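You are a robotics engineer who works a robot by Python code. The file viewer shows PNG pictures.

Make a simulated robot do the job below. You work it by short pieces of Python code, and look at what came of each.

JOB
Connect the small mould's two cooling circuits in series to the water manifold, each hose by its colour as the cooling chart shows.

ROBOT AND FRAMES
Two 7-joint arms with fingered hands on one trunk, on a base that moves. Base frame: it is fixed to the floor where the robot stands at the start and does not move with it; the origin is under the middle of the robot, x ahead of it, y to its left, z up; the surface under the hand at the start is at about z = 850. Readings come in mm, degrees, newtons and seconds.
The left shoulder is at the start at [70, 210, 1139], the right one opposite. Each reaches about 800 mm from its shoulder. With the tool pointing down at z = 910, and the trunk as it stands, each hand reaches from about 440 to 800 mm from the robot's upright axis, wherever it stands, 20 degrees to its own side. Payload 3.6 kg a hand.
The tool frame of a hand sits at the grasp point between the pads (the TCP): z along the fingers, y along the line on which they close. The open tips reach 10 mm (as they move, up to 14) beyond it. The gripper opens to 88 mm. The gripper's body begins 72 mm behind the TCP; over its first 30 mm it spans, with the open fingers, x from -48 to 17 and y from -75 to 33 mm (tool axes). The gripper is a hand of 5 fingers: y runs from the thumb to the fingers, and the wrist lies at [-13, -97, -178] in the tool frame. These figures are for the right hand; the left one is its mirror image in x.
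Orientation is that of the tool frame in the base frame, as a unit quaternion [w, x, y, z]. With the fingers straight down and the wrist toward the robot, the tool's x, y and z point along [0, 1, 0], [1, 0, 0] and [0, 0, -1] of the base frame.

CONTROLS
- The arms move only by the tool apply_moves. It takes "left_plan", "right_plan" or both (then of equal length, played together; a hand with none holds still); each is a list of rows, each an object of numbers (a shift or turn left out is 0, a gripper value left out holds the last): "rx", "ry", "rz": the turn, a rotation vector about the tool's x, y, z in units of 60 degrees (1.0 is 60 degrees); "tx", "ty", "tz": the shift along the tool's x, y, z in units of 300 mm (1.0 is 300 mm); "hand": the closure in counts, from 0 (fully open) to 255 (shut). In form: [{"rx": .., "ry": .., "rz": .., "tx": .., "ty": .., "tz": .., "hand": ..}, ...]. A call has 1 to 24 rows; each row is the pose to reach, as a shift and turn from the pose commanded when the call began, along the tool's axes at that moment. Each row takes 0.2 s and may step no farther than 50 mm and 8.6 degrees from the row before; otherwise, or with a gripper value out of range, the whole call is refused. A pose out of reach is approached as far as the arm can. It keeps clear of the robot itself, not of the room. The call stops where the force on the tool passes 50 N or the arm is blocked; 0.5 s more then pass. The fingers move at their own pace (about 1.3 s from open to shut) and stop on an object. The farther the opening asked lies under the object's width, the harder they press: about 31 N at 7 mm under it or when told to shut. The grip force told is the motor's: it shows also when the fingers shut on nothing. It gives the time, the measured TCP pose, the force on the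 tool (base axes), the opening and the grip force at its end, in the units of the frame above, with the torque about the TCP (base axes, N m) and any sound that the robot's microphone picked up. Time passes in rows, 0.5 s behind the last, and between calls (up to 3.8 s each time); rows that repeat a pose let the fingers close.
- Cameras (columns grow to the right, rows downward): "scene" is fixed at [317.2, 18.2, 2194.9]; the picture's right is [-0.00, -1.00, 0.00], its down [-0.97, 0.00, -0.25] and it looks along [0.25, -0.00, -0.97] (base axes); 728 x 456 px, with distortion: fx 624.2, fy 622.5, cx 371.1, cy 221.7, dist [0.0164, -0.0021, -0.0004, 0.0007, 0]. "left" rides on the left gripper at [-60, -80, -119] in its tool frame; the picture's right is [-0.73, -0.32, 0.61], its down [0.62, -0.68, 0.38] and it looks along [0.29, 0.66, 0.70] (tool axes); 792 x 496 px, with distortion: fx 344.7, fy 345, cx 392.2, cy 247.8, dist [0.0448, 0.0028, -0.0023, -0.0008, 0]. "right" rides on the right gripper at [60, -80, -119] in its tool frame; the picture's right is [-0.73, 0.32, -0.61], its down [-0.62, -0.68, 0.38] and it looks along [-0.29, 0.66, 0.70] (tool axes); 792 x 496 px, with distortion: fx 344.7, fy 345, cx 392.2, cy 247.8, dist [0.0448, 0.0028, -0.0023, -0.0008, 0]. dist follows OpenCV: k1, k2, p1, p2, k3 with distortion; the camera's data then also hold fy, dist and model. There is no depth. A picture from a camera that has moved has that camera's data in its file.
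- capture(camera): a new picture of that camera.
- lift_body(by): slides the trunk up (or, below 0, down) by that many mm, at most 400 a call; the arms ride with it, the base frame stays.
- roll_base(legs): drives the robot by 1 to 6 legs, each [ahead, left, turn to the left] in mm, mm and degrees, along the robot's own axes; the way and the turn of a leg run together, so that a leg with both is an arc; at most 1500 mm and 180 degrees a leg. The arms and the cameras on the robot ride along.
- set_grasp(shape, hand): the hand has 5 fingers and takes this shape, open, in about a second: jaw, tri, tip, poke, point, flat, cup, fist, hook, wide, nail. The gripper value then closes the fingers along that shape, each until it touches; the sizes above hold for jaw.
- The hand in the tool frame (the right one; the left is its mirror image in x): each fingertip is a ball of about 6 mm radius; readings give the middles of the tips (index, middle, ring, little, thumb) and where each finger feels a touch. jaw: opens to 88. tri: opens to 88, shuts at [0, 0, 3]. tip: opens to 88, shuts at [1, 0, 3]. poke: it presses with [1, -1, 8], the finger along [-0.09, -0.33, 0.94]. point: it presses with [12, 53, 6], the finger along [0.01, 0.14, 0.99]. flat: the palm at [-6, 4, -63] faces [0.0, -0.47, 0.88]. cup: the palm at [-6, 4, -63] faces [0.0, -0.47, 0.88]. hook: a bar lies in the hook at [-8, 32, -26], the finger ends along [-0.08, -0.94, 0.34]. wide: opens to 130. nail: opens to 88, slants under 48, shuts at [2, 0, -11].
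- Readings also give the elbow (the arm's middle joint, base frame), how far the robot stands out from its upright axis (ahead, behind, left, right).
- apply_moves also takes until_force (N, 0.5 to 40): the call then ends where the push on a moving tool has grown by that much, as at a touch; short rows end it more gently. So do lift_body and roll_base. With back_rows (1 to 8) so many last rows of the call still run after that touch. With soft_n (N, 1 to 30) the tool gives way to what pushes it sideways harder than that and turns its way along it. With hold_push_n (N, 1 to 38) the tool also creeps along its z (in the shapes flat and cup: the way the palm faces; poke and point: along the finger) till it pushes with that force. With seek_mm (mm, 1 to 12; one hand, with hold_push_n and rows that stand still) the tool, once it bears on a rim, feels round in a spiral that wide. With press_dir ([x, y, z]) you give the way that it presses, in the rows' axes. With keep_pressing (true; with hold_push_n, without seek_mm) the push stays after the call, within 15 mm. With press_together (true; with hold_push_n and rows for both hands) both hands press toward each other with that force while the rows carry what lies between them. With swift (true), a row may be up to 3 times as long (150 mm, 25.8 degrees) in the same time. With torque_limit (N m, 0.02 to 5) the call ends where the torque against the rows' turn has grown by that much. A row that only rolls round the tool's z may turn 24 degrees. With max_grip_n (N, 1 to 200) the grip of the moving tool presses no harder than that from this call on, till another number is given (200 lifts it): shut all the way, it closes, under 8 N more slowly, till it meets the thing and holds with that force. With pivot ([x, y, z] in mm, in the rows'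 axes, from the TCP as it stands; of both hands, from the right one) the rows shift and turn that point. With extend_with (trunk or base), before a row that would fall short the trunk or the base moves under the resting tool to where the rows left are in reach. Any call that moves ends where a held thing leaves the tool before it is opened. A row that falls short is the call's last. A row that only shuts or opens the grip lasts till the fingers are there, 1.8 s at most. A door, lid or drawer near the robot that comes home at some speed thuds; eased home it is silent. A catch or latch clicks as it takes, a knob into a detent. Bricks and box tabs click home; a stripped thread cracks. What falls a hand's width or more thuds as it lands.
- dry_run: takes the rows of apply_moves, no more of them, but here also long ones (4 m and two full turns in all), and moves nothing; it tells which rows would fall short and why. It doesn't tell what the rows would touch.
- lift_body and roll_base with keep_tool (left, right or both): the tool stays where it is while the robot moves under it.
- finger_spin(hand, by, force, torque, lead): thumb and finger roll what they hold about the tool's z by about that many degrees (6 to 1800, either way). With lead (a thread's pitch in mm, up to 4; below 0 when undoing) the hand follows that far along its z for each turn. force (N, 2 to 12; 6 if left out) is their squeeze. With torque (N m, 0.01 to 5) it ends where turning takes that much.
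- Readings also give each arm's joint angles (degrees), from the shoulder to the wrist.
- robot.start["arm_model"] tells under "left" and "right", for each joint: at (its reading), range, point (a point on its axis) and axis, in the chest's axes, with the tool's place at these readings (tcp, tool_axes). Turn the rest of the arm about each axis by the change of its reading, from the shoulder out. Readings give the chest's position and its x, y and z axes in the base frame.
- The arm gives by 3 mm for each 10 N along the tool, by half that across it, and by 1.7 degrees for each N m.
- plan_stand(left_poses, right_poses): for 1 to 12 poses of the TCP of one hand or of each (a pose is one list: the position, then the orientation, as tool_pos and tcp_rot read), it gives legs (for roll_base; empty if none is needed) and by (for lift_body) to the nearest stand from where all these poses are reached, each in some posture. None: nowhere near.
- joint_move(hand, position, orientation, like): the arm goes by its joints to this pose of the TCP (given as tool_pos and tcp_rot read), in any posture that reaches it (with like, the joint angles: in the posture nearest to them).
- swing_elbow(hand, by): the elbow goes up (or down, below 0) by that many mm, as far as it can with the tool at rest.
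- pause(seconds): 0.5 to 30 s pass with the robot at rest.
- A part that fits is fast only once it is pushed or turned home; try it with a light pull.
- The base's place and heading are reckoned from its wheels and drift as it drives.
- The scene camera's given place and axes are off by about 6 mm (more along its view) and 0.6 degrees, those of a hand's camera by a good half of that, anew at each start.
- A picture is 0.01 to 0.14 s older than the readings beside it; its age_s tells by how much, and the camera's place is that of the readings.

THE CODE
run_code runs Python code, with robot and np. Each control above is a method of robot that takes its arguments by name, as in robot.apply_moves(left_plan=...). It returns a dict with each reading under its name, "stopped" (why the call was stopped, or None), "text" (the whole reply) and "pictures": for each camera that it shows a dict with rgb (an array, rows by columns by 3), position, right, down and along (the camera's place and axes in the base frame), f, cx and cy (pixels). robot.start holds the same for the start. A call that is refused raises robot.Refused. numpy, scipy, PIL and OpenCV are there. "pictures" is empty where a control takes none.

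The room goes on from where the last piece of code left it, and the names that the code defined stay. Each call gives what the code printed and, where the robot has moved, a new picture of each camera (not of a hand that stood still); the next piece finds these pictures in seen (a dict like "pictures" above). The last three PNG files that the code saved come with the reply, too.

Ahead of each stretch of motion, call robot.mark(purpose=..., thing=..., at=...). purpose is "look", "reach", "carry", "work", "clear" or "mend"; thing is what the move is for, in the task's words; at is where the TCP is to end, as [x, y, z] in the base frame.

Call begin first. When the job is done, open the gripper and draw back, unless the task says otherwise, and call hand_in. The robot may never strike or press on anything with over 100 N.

Request:
begin()

```text
The code runs in /workdir/runs/start0.
time: 0.0
left_tool_pos: [541.7, 92.9, 1255.9]
left_tcp_rot: [0.0, 0.707, 0.707, -0.001]
left_contact_force: [-0.7, -0.5, -0.3]
left_wrist_torque: [-0.02, 0.02, -0.02]
left_width: 87.8
left_grip_force: 0.1
left_shape: jaw
left_fingertips: [[-5.0, 48.2, 1.6], [9.1, 50.1, 2.8], [23.0, 49.8, -0.2], [36.2, 47.9, -15.6], [0.2, -50.3, 1.1]]
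left_joint angles: [139.1, 26.8, -106.2, 83.3, 102.1, -80.9, 54.0]
left_elbow: [265.0, 323.1, 1350.5]
right_tool_pos: [462.9, -331.1, 1208.6]
right_tcp_rot: [-0.002, 0.707, 0.707, 0.0]
right_contact_force: [-0.5, 0.0, 0.8]
right_wrist_torque: [0.02, 0.03, -0.01]
right_width: 87.5
right_grip_force: 0.0
right_shape: jaw
right_fingertips: [[4.9, 49.1, 1.6], [-9.2, 50.7, 3.0], [-22.9, 50.1, -0.2], [-35.4, 47.9, -16.1], [0.5, -50.2, 2.2]]
right_joint angles: [-2.5, 123.3, 27.3, 106.1, 111.0, -67.8, 30.7]
right_elbow: [103.2, -458.6, 1319.1]
trunk travel left (down, up): [-675.0, 265.0]
robot x, y, heading: [0.2, 2.5, 0.1]
stands out: [605.0, 267.0, 396.0, 538.0]
chest position: [3.0, -1.1, 1139.1]
chest axes: [[1.0, 0.0, -0.0023], [0.0, 1.0, 0.0008], [0.0023, -0.0008, 1.0]]
at 0 s; pictures: scene, right, left
```

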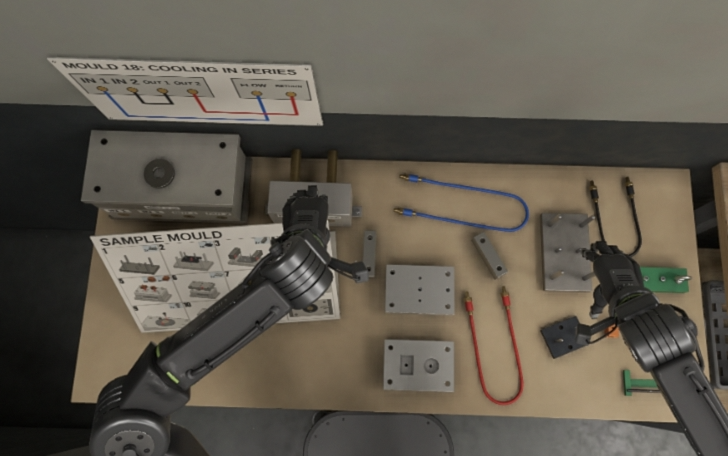

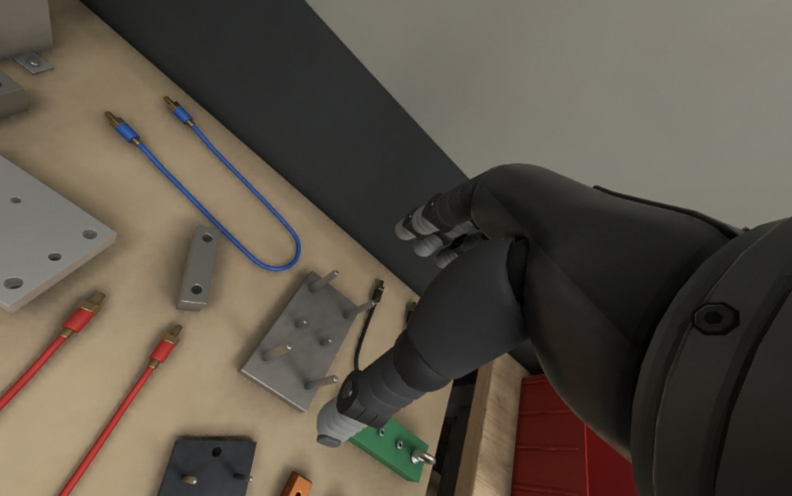

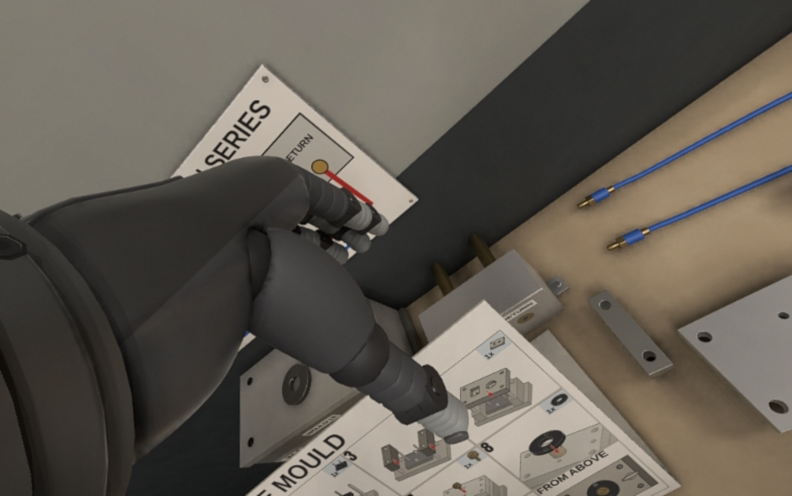

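```python
from PIL import Image
import cv2, os
print(robot.start.keys())
P=robot.start['pictures']
for k in P: print(k,{a:(b if a!='rgb' else b.shape) for a,b in P[k].items()})
print(robot.start['arm_model'])
def crop(img,box,s,name):
    im=Image.fromarray(img).crop(box); im=im.resize((im.width*s,im.height*s),Image.BICUBIC); im.save(name)
sc=P['scene']['rgb']
crop(sc,(40,45,340,135),5,'a.png')
crop(sc,(70,120,390,345),4,'b.png')
crop(sc,(370,150,728,420),4,'c.png')
```

```text
dict_keys(['stopped', 'text', 'time', 'left_tool_pos', 'left_tcp_rot', 'left_contact_force', 'left_wrist_torque', 'left_width', 'left_grip_force', 'left_shape', 'left_fingertips', 'left_joint angles', 'left_elbow', 'right_tool_pos', 'right_tcp_rot', 'right_contact_force', 'right_wrist_torque', 'right_width', 'right_grip_force', 'right_shape', 'right_fingertips', 'right_joint angles', 'right_elbow', 'trunk travel left (down, up)', 'robot x, y, heading', 'stands out', 'chest position', 'chest axes', 'pictures', 'arm_model'])
scene {'position': array([ 317.2,   18.2, 2194.9]), 'right': array([-0.0035, -1.    ,  0.    ]), 'down': array([-0.9686,  0.0034, -0.2485]), 'along': array([ 2.485e-01, -9.000e-04, -9.686e-01]), 'f': 624.2, 'cx': 371.1, 'cy': 221.7, 'fy': 622.5, 'dist': array([ 0.0164, -0.0021, -0.0004,  0.0007,  0.    ]), 'model': 'radial', 'age_s': 0.034, 'rgb': (456, 728, 3)}
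right {'position': array([ 382.7, -270.8, 1327.7]), 'right': array([ 0.3231, -0.7268,  0.6061]), 'down': array([-0.6829, -0.6224, -0.3824]), 'along': array([ 0.6552, -0.2903, -0.6975]), 'f': 344.7, 'cx': 392.2, 'cy': 247.8, 'fy': 345.0, 'dist': array([ 0.0448,  0.0028, -0.0023, -0.0008,  0.    ]), 'model': 'radial', 'age_s': 0.028, 'rgb': (496, 792, 3)}
left {'position': array([ 462.6,   34.1, 1376.4]), 'right': array([-0.3231, -0.7257, -0.6074]), 'down': array([-0.6816,  0.6237, -0.3826]), 'along': array([ 0.6565,  0.2904, -0.6962]), 'f': 344.7, 'cx': 392.2, 'cy': 247.8, 'fy': 345.0, 'dist': array([ 0.0448,  0.0028, -0.0023, -0.0008,  0.    ]), 'model': 'radial', 'age_s': 0.027, 'rgb': (496, 792, 3)}
{'left': {'at': [139.11, 26.78, -106.15, 83.28, 102.06, -80.86, 54.0], 'range': [[-66.0, 170.0], [-23.0, 147.0], [-147.0, 147.0], [2.0, 144.0], [-164.0, 164.0], [-81.0, 81.0], [-172.0, 172.0]], 'point': [[67.4, 143.3, 0.2], [67.4, 211.2, 0.1], [121.0, 252.7, 62.3], [260.6, 324.7, 211.7], [327.7, 266.2, 251.7], [438.3, 108.1, 296.3], [471.5, 108.0, 252.5]], 'axis': [[0.0, -1.0, 0.0008], [-0.7575, 0.0005, 0.6528], [-0.5828, -0.4512, -0.6759], [0.6457, 0.2478, -0.7222], [-0.5582, 0.7986, -0.2251], [-0.6445, -0.5881, -0.4886], [-0.6046, 0.0007, 0.7965]], 'slides': [False, False, False, False, False, False, False], 'tcp': [535.8, 95.3, 118.8], 'tool_axes': [[0.0001, 1.0, -0.0009], [1.0, 0.0, 0.0035], [0.0035, -0.0009, -1.0]]}, 'right': {'at': [-2.5, 123.3, 27.31, 106.07, 111.02, -67.85, 30.73], 'range': [[-66.0, 170.0], [-23.0, 147.0], [-147.0, 147.0], [2.0, 144.0], [-164.0, 164.0], [-81.0, 81.0], [-172.0, 172.0]], 'point': [[67.4, -141.4, 0.4], [67.4, -209.4, 0.5], [69.5, -286.2, 51.0], [100.7, -458.3, 179.0], [188.9, -435.5, 214.0], [359.6, -341.7, 249.8], [392.9, -341.7, 206.0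]], 'axis': [[0.0, -1.0, 0.0008], [-0.9991, 0.0, 0.0414], [0.0227, -0.8354, 0.5492], [-0.4277, 0.4884, 0.7606], [0.8621, 0.4735, 0.1806], [0.4073, -0.8594, 0.3093], [0.6044, -0.0003, -0.7967]], 'slides': [False, False, False, False, False, False, False], 'tcp': [457.1, -329.2, 72.3], 'tool_axes': [[-0.0002, 1.0, -0.0005], [1.0, 0.0002, 0.0033], [0.0033, -0.0005, -1.0]]}}
at 0 s; pictures: a.png, b.png, c.png
```

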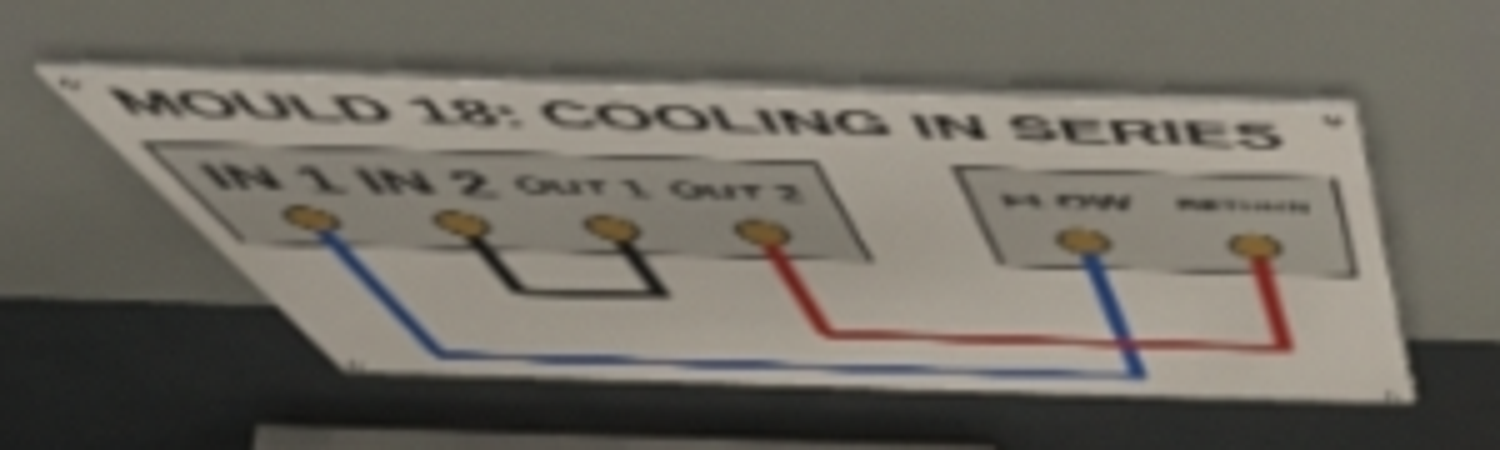

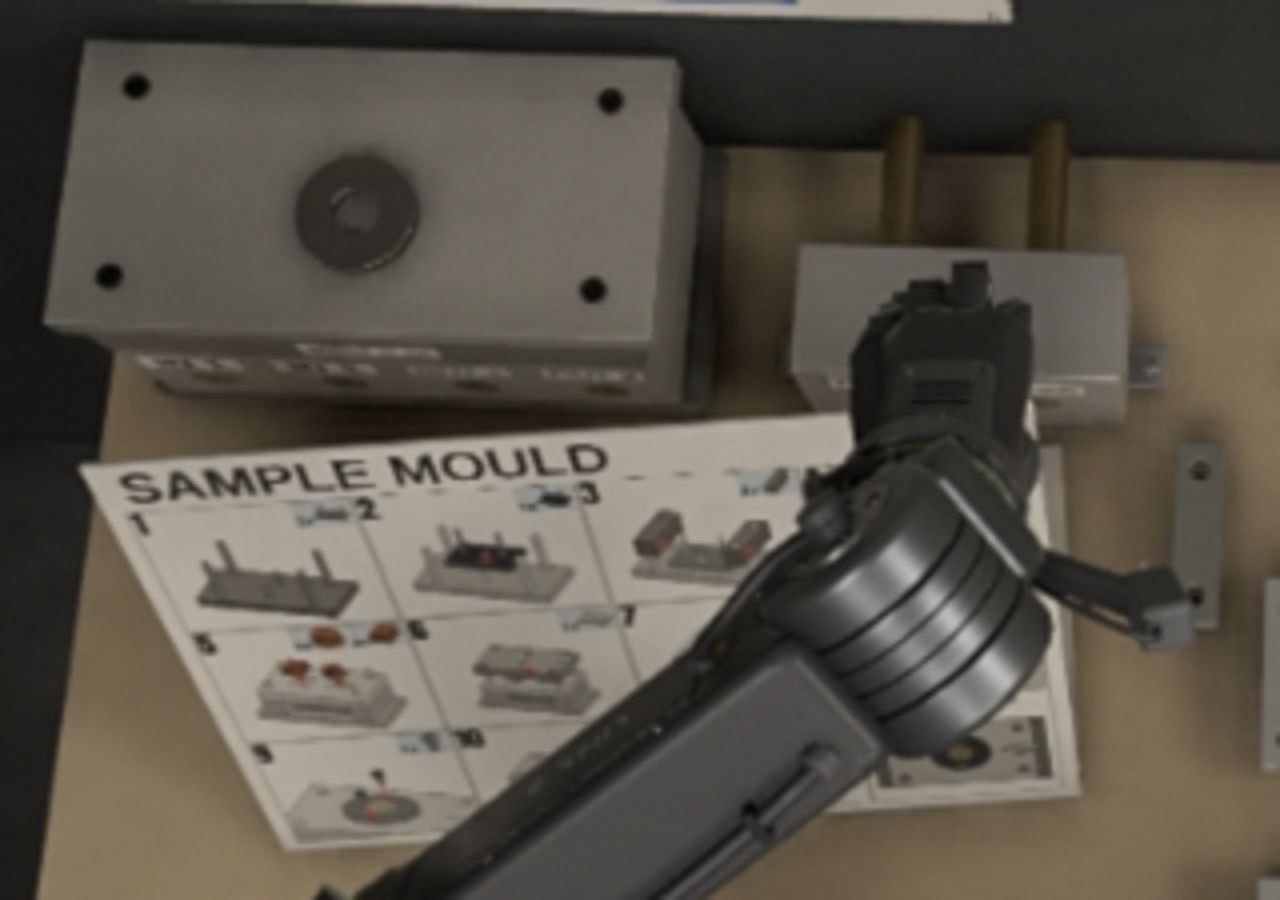

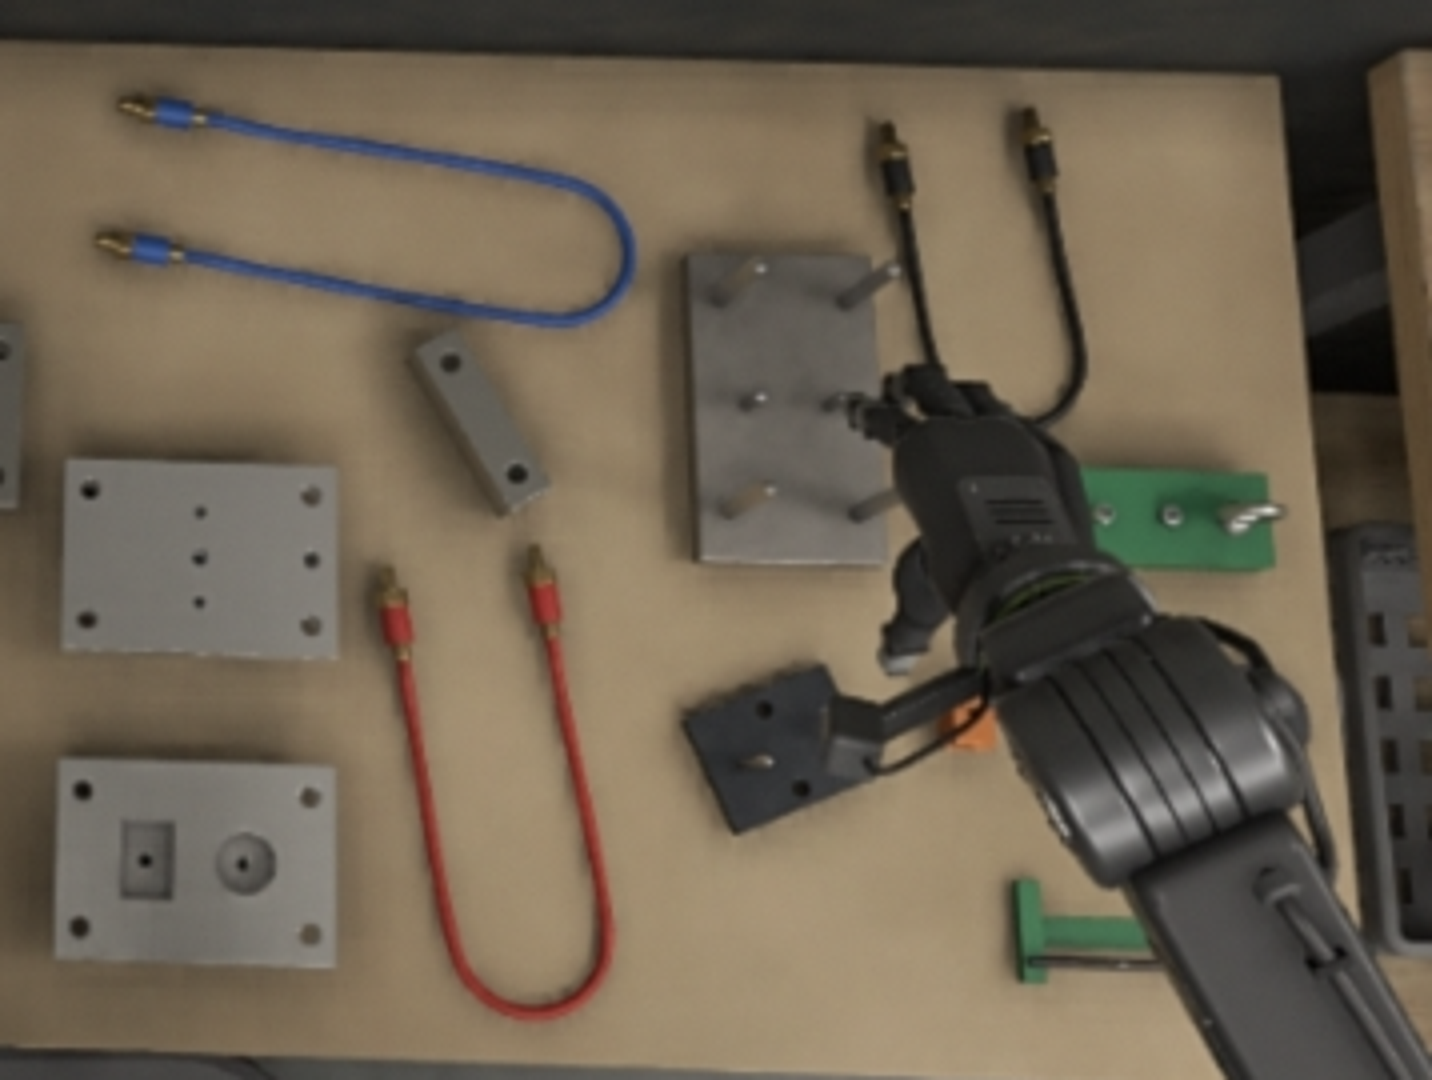

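```python
from scipy.spatial.transform import Rotation as Rot
np.set_printoptions(precision=1,suppress=True,linewidth=150)
def KD(c):
    K=np.array([[c['f'],0,c['cx']],[0,c.get('fy',c['f']),c['cy']],[0,0,1.]]); return K,np.array(c.get('dist',np.zeros(5)),float)
def camR(c):
    R=np.array([c['right'],c['down'],c['along']],float).T
    u,s,vt=np.linalg.svd(R); return u@vt
def ray(c,px):
    K,D=KD(c); n=cv2.undistortPoints(np.array([[px]],float),K,D)[0,0]
    d=camR(c)@np.array([n[0],n[1],1.]); return np.array(c['position'],float),d/np.linalg.norm(d)
def onpl(c,px,val,ax=2):
    o,d=ray(c,px); return o+d*(val-o[ax])/d[ax]
def proj(c,p):
    K,D=KD(c); q=(np.atleast_2d(np.array(p,float))-c['position'])@camR(c)
    return cv2.projectPoints(q,np.zeros(3),np.zeros(3),K,D)[0][:,0].squeeze()
def tri(obs):
    A=np.zeros((3,3));b=np.zeros(3);rs=[]
    for c,px in obs:
        o,d=ray(c,px);M=np.eye(3)-np.outer(d,d);A+=M;b+=M@o;rs.append((o,M))
    p=np.linalg.solve(A,b); return p,[round(float(np.linalg.norm(M@(p-o))),1) for o,M in rs]
S0,L0,R0=P['scene'],P['left'],P['right']
crop(L0['rgb'],(380,190,700,440),4,'a.png')
crop(L0['rgb'],(200,280,500,496),4,'b.png')
crop(R0['rgb'],(0,0,450,420),3,'c.png')
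for n,px in dict(tabFL=(73,402),tabFR=(706,421),tabBR=(689,168),blue1=(400,176),blue2=(394,210),red1=(466,292),red2=(503,287),bl1=(591,181),bl2=(627,177),mouldbot=(246,222),manbot=(351,226),postBL=(141,332),postBR=(340,319),postbase=(335,231)).items():
    print(n,onpl(S0,px,850))
```

```text
tabFL [279.2 633.5 850. ]
tabFR [ 238.1 -665.5  850. ]
tabBR [ 785.4 -702.7  850. ]
blue1 [769.2 -48.9 850. ]
blue2 [689.1 -34.3 850. ]
red1 [ 504.3 -187.5  850. ]
red2 [ 514.9 -267.9  850. ]
bl1 [ 755.5 -479.4  850. ]
bl2 [ 764.6 -561.1  850. ]
mouldbot [662.5 295.1 850. ]
manbot [652.5  61.6 850. ]
postBL [421.4 506.6 850. ]
postBR [447.1  84.2 850. ]
postbase [641.2  97.  850. ]
at 0 s; pictures: a.png, b.png, c.png
```

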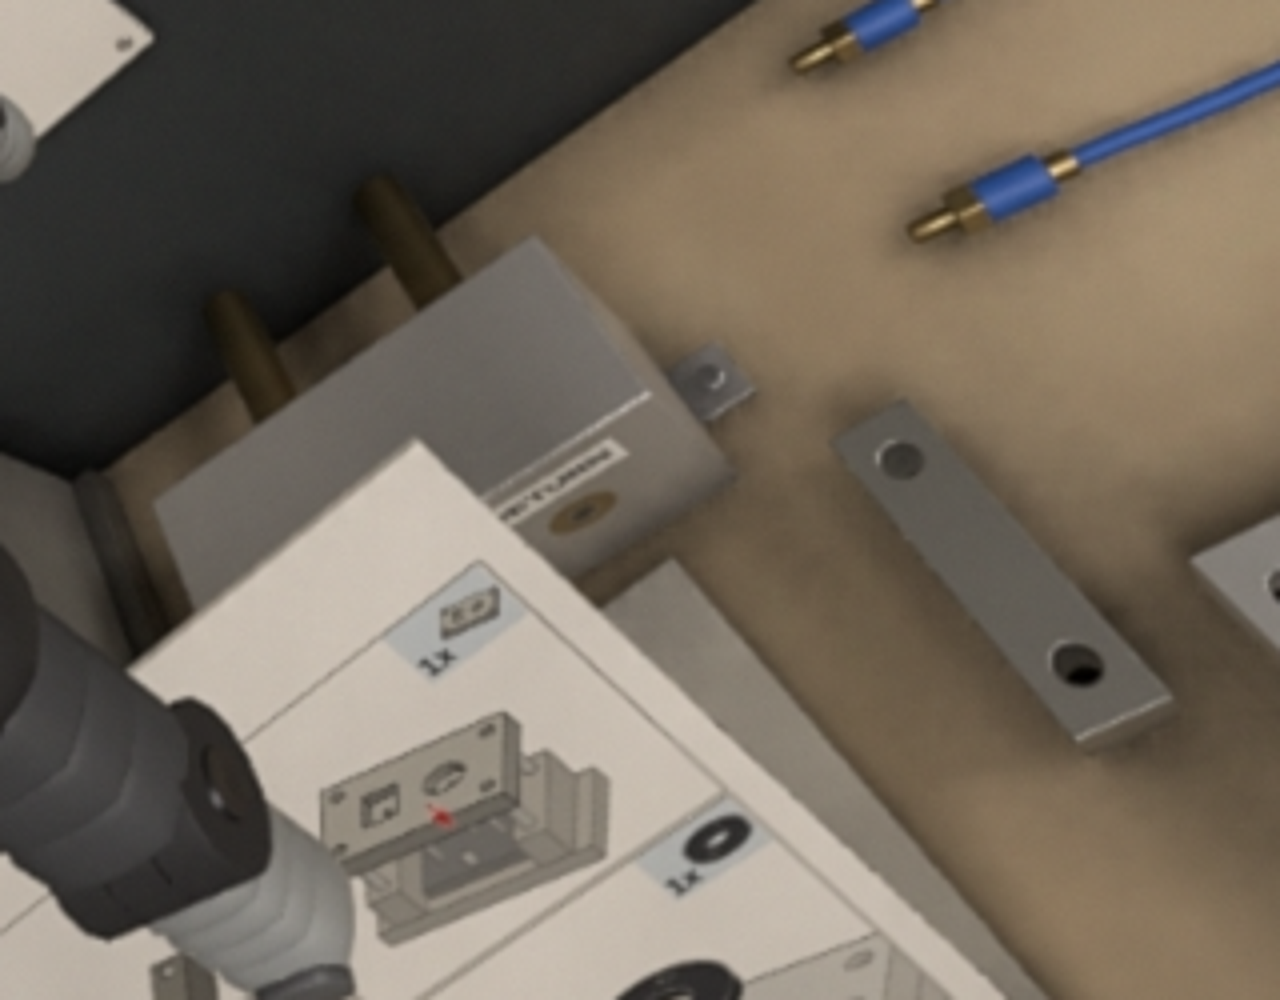

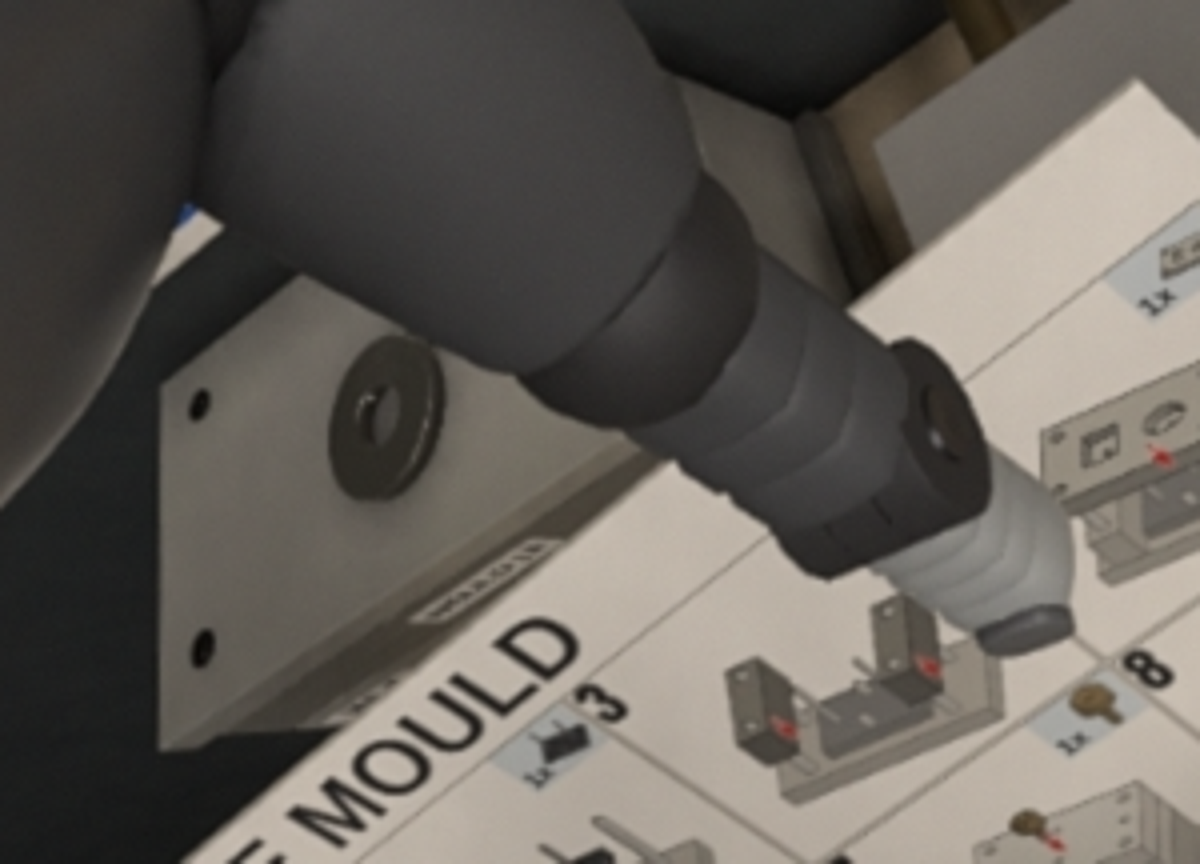

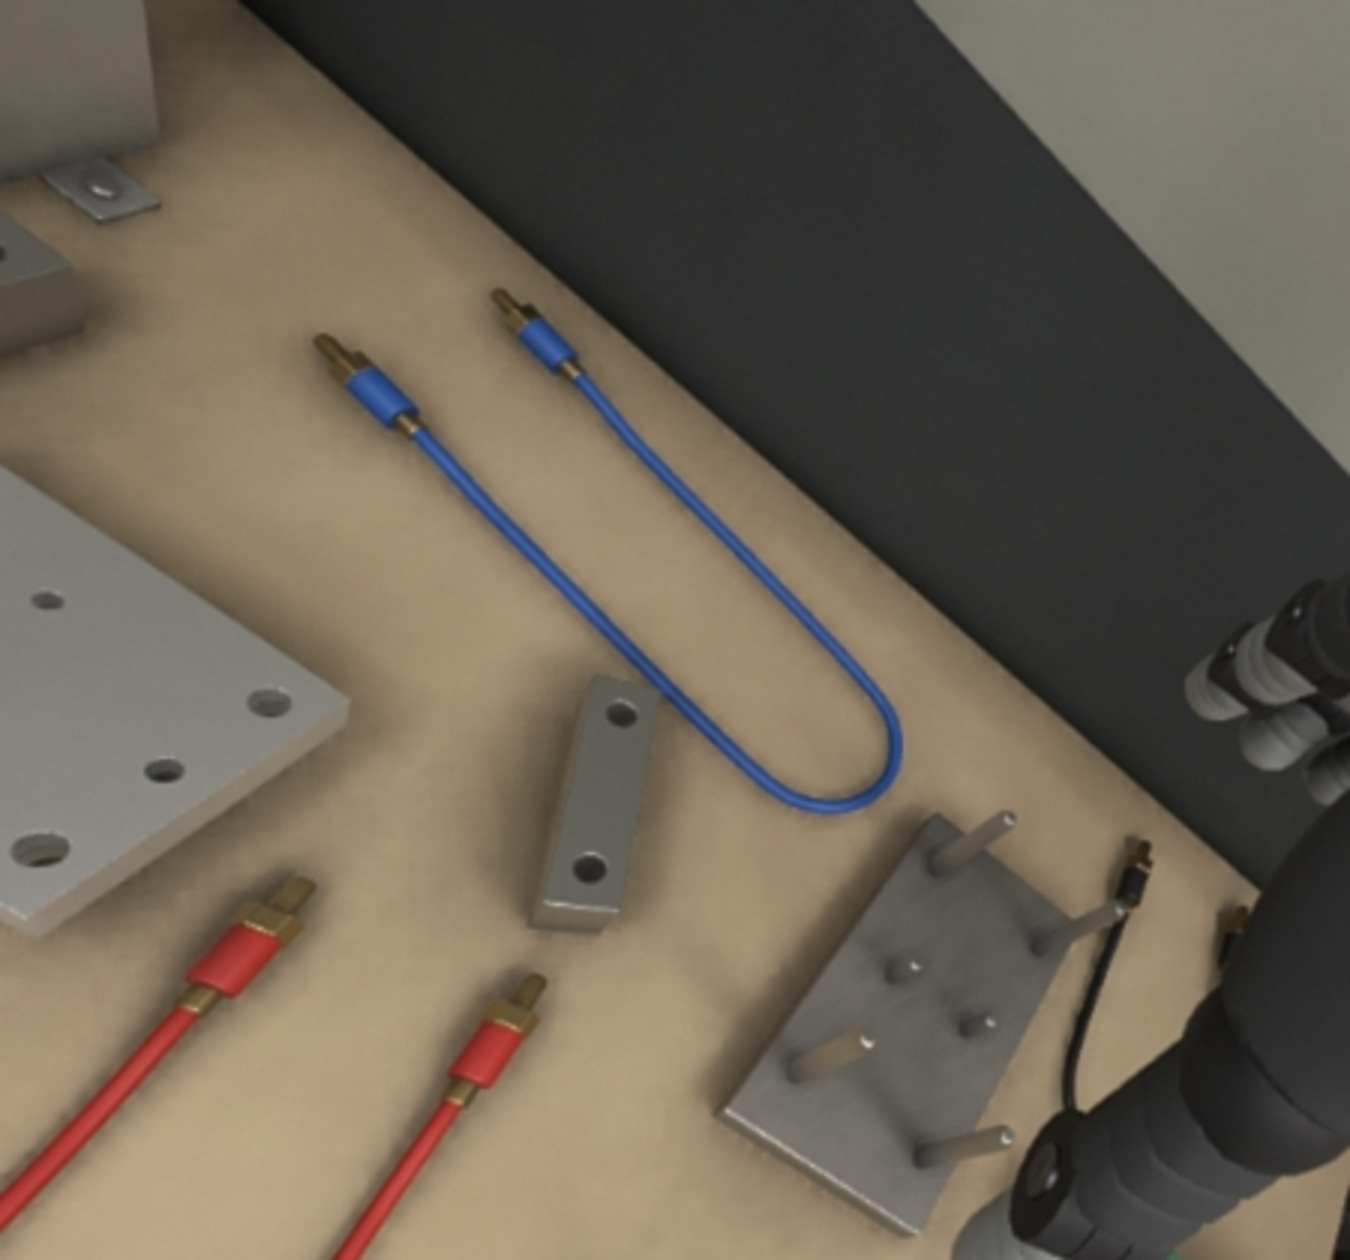

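```python
def cp(box,s,p): return (box[0]+(p[0]+.5)/s-.5,box[1]+(p[1]+.5)/s-.5)
bL=(380,190);bS=(70,120);bS2=(370,150);bL2=(200,280);bR=(0,0)
print('poster TR',tri([(L0,cp(bL,4,(414,438))),(S0,cp(bS,4,(1034,402)))]))
print('poster base back R',tri([(L0,cp(bL,4,(671,562))),(S0,cp(bS,4,(1060,446)))]))
print('man top FR',tri([(L0,cp(bL,4,(652,393))),(S0,cp(bS,4,(1130,376)))]))
print('man top BR',tri([(L0,cp(bL,4,(536,237))),(S0,cp(bS,4,(1125,256)))]))
print('man top BL',tri([(L0,cp(bL,4,(153,505))),(S0,cp(bS,4,(799,244)))]))
print('man bot FR',tri([(L0,cp(bL,4,(733,475))),(S0,cp(bS,4,(1126,424)))]))
print('return',tri([(L0,cp(bL,4,(582,513))),(S0,cp(bS,4,(1044,402)))]))
print('bolt',tri([(L0,cp(bL,4,(712,376))),(S0,cp(bS,4,(1150,368))),(R0,cp(bR,3,(102,187)))]))
print('mould hole FL',tri([(L0,cp(bL2,4,(203,649))),(S0,cp(bS,4,(109,275)))]))
print('mould hole BL',tri([(L0,cp(bL2,4,(199,405))),(S0,cp(bS,4,(136,86)))]))
print('mould corner FL',tri([(L0,cp(bL2,4,(160,750))),(S0,cp(bS,4,(46,323)))]))
print('blue1 tip',tri([(L0,cp(bL,4,(793,68))),(S0,cp(bS2,4,(120,103))),(R0,cp(bR,3,(497,291)))]))
print('blue2 tip',tri([(L0,cp(bL,4,(910,236))),(S0,cp(bS2,4,(97,240))),(R0,cp(bR,3,(319,337)))]))
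print('blue2 tail',tri([(L0,cp(bL,4,(1075,159))),(S0,cp(bS2,4,(185,256))),(R0,cp(bR,3,(416,432)))]))
print('red1 tip',tri([(S0,cp(bS2,4,(387,566))),(R0,cp(bR,3,(306,880)))]))
print('red2 tip',tri([(S0,cp(bS2,4,(535,545))),(R0,cp(bR,3,(540,977)))]))
print('black1 tip',tri([(S0,cp(bS2,4,(886,122))),(R0,cp(bR,3,(1143,842)))]))
```

```text
poster TR (array([ 600.8,   92.8, 1106.1]), [2.1, 2.1])
poster base back R (array([657.1,  99.7, 787. ]), [2.1, 2.1])
man top FR (array([663.1,  56.7, 916.6]), [0.5, 0.5])
man top BR (array([723.3,  56. , 937.5]), [3.5, 3.5])
man top BL (array([734.7, 232.4, 928.2]), [1.6, 1.6])
man bot FR (array([660.4,  59.5, 822.8]), [2.7, 2.7])
return (array([662.6, 105.2, 865.7]), [0.9, 0.9])
bolt (array([681.2,  44.3, 855.6]), [5.4, 4.6, 4.2])
mould hole FL (array([696.9, 566.7, 995.9]), [1.1, 1.1])
mould hole BL (array([799.1, 562.9, 996.1]), [2.0, 2.0])
mould corner FL (array([671.9, 595.3, 996.1]), [1.2, 1.2])
blue1 tip (array([762.6, -50.2, 859.5]), [5.2, 5.4, 4.7])
blue2 tip (array([682.6, -35.7, 860.5]), [4.0, 4.8, 4.6])
blue2 tail (array([672.1, -84.6, 863.5]), [4.4, 5.4, 4.8])
red1 tip (array([ 502.3, -186.7,  853.6]), [3.5, 3.5])
red2 tip (array([ 514.7, -267.6,  847.7]), [3.4, 3.4])
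black1 tip (array([ 763. , -484.8,  833.6]), [1.1, 1.1])
at 0 s; pictures: none, as the robot has not moved
```

```python
def grab(cam,n=6):
    cs=[robot.capture(camera=cam)['pictures'][cam] for i in range(n)]
    c=dict(cs[-1]); c['rgb']=np.clip(np.mean([x['rgb'].astype(float) for x in cs],0)+.5,0,255).astype(np.uint8); return c
S0=grab('scene',10);L0=grab('left');R0=grab('right')
def crop(img,box,s,name,g=1.0):
    a=(255*(img/255.)**g).astype(np.uint8)
    im=Image.fromarray(a).crop(box); im=im.resize((im.width*s,im.height*s),Image.LANCZOS); im.save(name)
crop(S0['rgb'],(80,185,260,250),8,'a.png',.7)
crop(S0['rgb'],(0,100,400,456),3,'b.png',.6)
crop(L0['rgb'],(480,280,792,496),4,'c.png',.8)
for z in (1050,1080,1106,1130):
    a=onpl(S0,cp(bS,4,(80,466)),z);b=onpl(S0,cp(bS,4,(1034,402)),z);print(z,a,b,np.linalg.norm(a-b))
a=onpl(S0,cp(bS,4,(287,850)),852);b=onpl(S0,cp(bS,4,(1080,794)),852);print(a,b,np.linalg.norm(a-b))
print(robot.capture(camera='scene')['text'])
```

```text
1050 [ 584.6  545.9 1050. ] [ 614.3   98.6 1050. ] 448.29156841264216
1080 [ 577.6  532.1 1080. ] [ 606.5   96.5 1080. ] 436.5449118903439
1106 [ 571.6  520.1 1106. ] [ 599.8   94.6 1106. ] 426.3644762376854
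1130 [ 566.  509. 1130.] [ 593.5   93.  1130. ] 416.96715101984677
[421.  505.1 852. ] [448.8  85.  852. ] 421.0036758512903
taken
at 0 s; pictures: a.png, b.png, c.png
```

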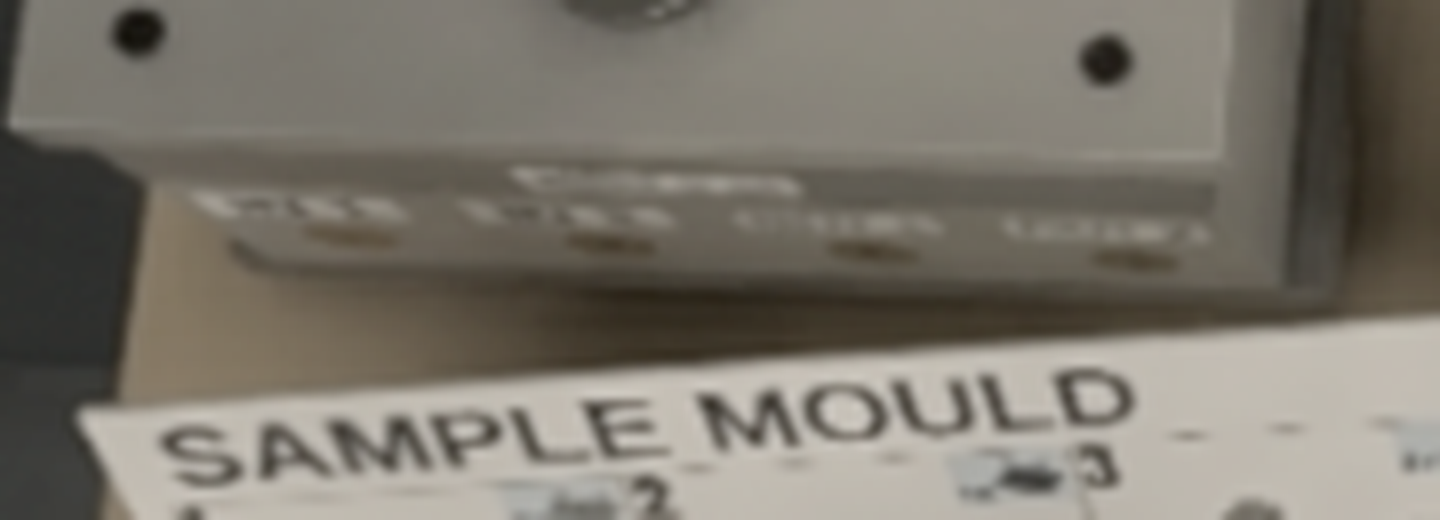

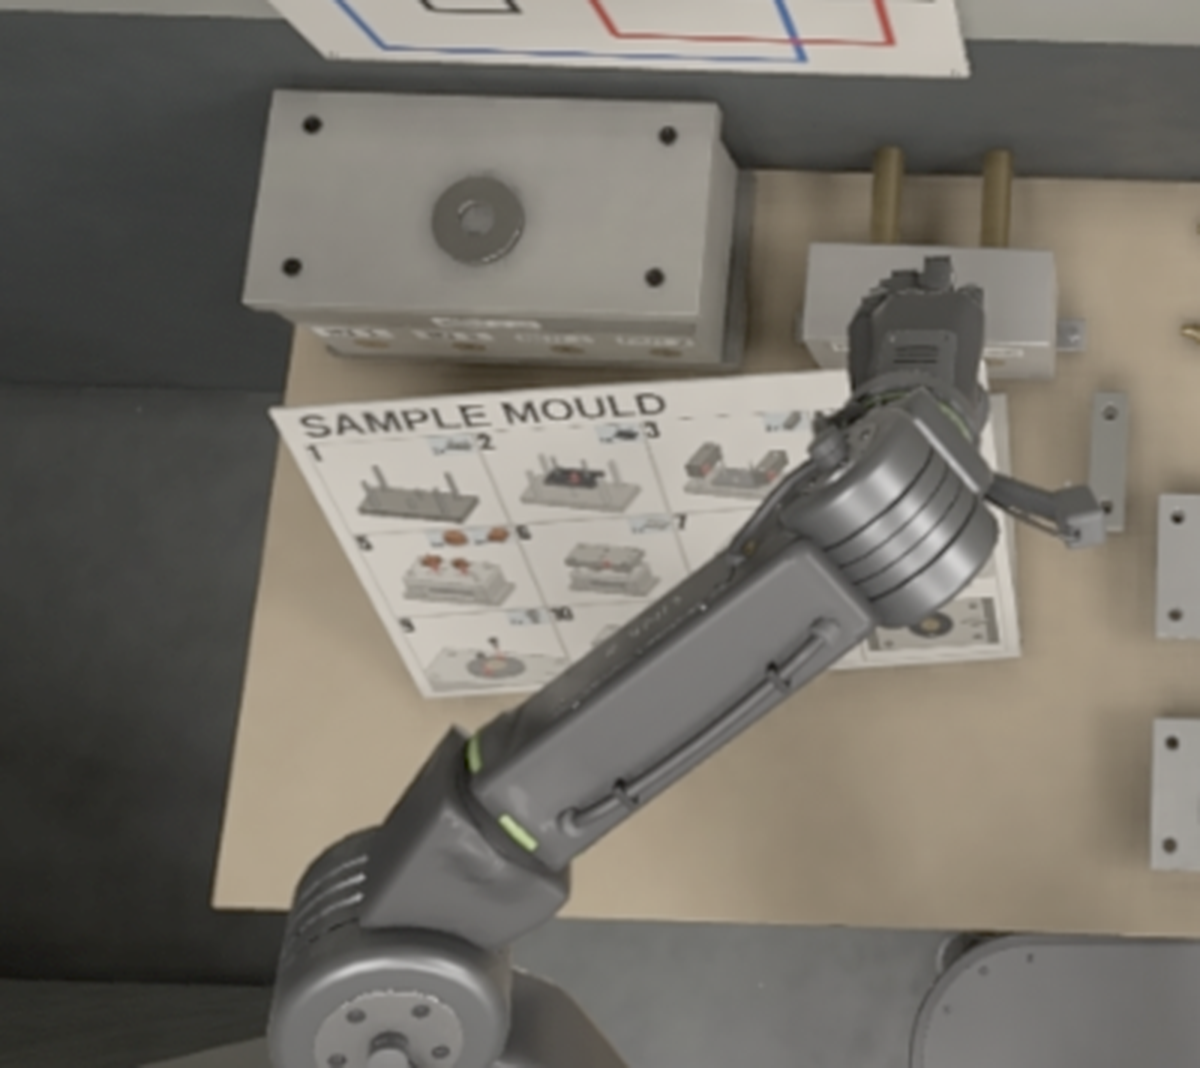

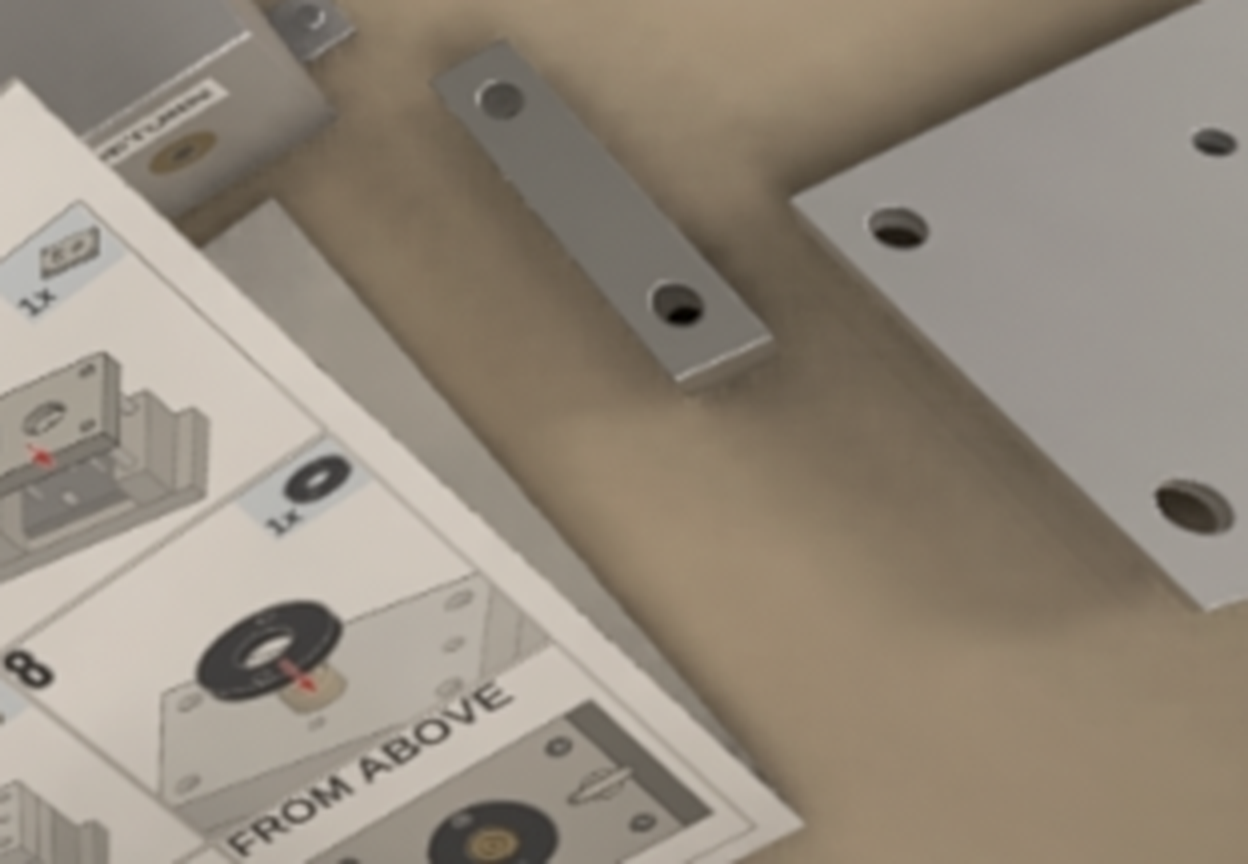

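```python
AM=robot.start['arm_model']
def Q2R(q): return Rot.from_quat([q[1],q[2],q[3],q[0]]).as_matrix()
def R2Q(R):
    q=Rot.from_matrix(R).as_quat(); return [float(q[3]),float(q[0]),float(q[1]),float(q[2])]
def rv(v): return Rot.from_rotvec(np.radians(np.array(v,float))).as_matrix()
def fk(h,q,cp_,cR):
    m=AM[h];R=np.eye(3);t=np.zeros(3);pts=[];axs=[];Ts=[]
    for i in range(7):
        a=np.array(m['axis'][i]);a=a/np.linalg.norm(a);p=np.array(m['point'][i])
        pts.append(cp_+cR@(R@p+t));axs.append(cR@R@a)
        Ri=rv(a*(q[i]-m['at'][i]));t=R@(p-Ri@p)+t;R=R@Ri
    tp=cp_+cR@(R@np.array(m['tcp'])+t);tR=cR@R@np.array(m['tool_axes']).T
    return np.array(pts),np.array(axs),tp,tR
def chest(r): return np.array(r['chest position']),np.array(r['chest axes']).T
last=robot.start
im=cv2.resize(np.ascontiguousarray((255*(S0['rgb']/255.)**.6).astype(np.uint8)),None,fx=3,fy=3,interpolation=cv2.INTER_CUBIC)
for h in ('left','right'):
    pts,axs,tp,tR=fk(h,last[h+'_joint angles'],*chest(last))
    print(h,pts,tp,last[h+'_tool_pos'],np.linalg.norm(pts[3]-pts[1]),np.linalg.norm(pts[5]-pts[3]))
    print('j6 axis tool',(tR.T@axs[5]).round(2),'j7',(tR.T@axs[6]).round(2),tR.T@(pts[5]-tp),tR.T@(pts[6]-tp))
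    for i,p in enumerate(list(pts)+[tp]):
        u=proj(S0,p);d=(p-S0['position'])@S0['along']
        c=tuple(int(x) for x in (u+.5)*3)
        cv2.circle(im,c,3,(255,0,0),-1)
        if i in(3,4,5,6):cv2.circle(im,c,int(45*624/d*3),(0,255,0),1)
    u=proj(S0,pts[5]+axs[5]*50);v=proj(S0,pts[5]-axs[5]*50)
    cv2.line(im,tuple(int(x) for x in (u+.5)*3),tuple(int(x) for x in (v+.5)*3),(255,255,0),1)
    u=proj(S0,(L0 if h=='left' else R0)['position']);cv2.circle(im,tuple(int(x) for x in (u+.5)*3),3,(0,0,255),-1)
Image.fromarray(im[500:1368,200:1250]).save('a.png');Image.fromarray(im[650:1368,1500:2184]).save('b.png')
```

```text
left [[  70.4  142.2 1139.3]
 [  70.4  210.1 1139.2]
 [ 124.1  251.6 1201.3]
 [ 264.1  323.5 1350.4]
 [ 331.4  265.  1390.1]
 [ 442.2  106.9 1434.2]
 [ 475.2  106.9 1390.2]] [ 539.    94.4 1256.3] [541.7, 92.9, 1255.9] 308.1938334182154 292.66087884087466
j6 axis tool [-0.6 -0.7  0.5] j7 [-0.  -0.6 -0.8] [  12.6  -96.9 -177.9] [  12.6  -63.8 -133.9]
right [[  70.4 -142.5 1139.2]
 [  70.4 -210.5 1139.3]
 [  72.6 -287.3 1189.7]
 [ 104.1 -459.5 1317.5]
 [ 192.4 -436.7 1352.3]
 [ 363.2 -342.9 1387.7]
 [ 396.4 -342.9 1343.8]] [ 460.3 -330.3 1210. ] [462.9, -331.1, 1208.6] 308.0951394084629 292.6391816756441
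j6 axis tool [-0.9  0.4 -0.3] j7 [-0.   0.6  0.8] [ -12.6  -96.9 -177.8] [ -12.6  -63.8 -133.9]
at 0 s; pictures: a.png, b.png
```

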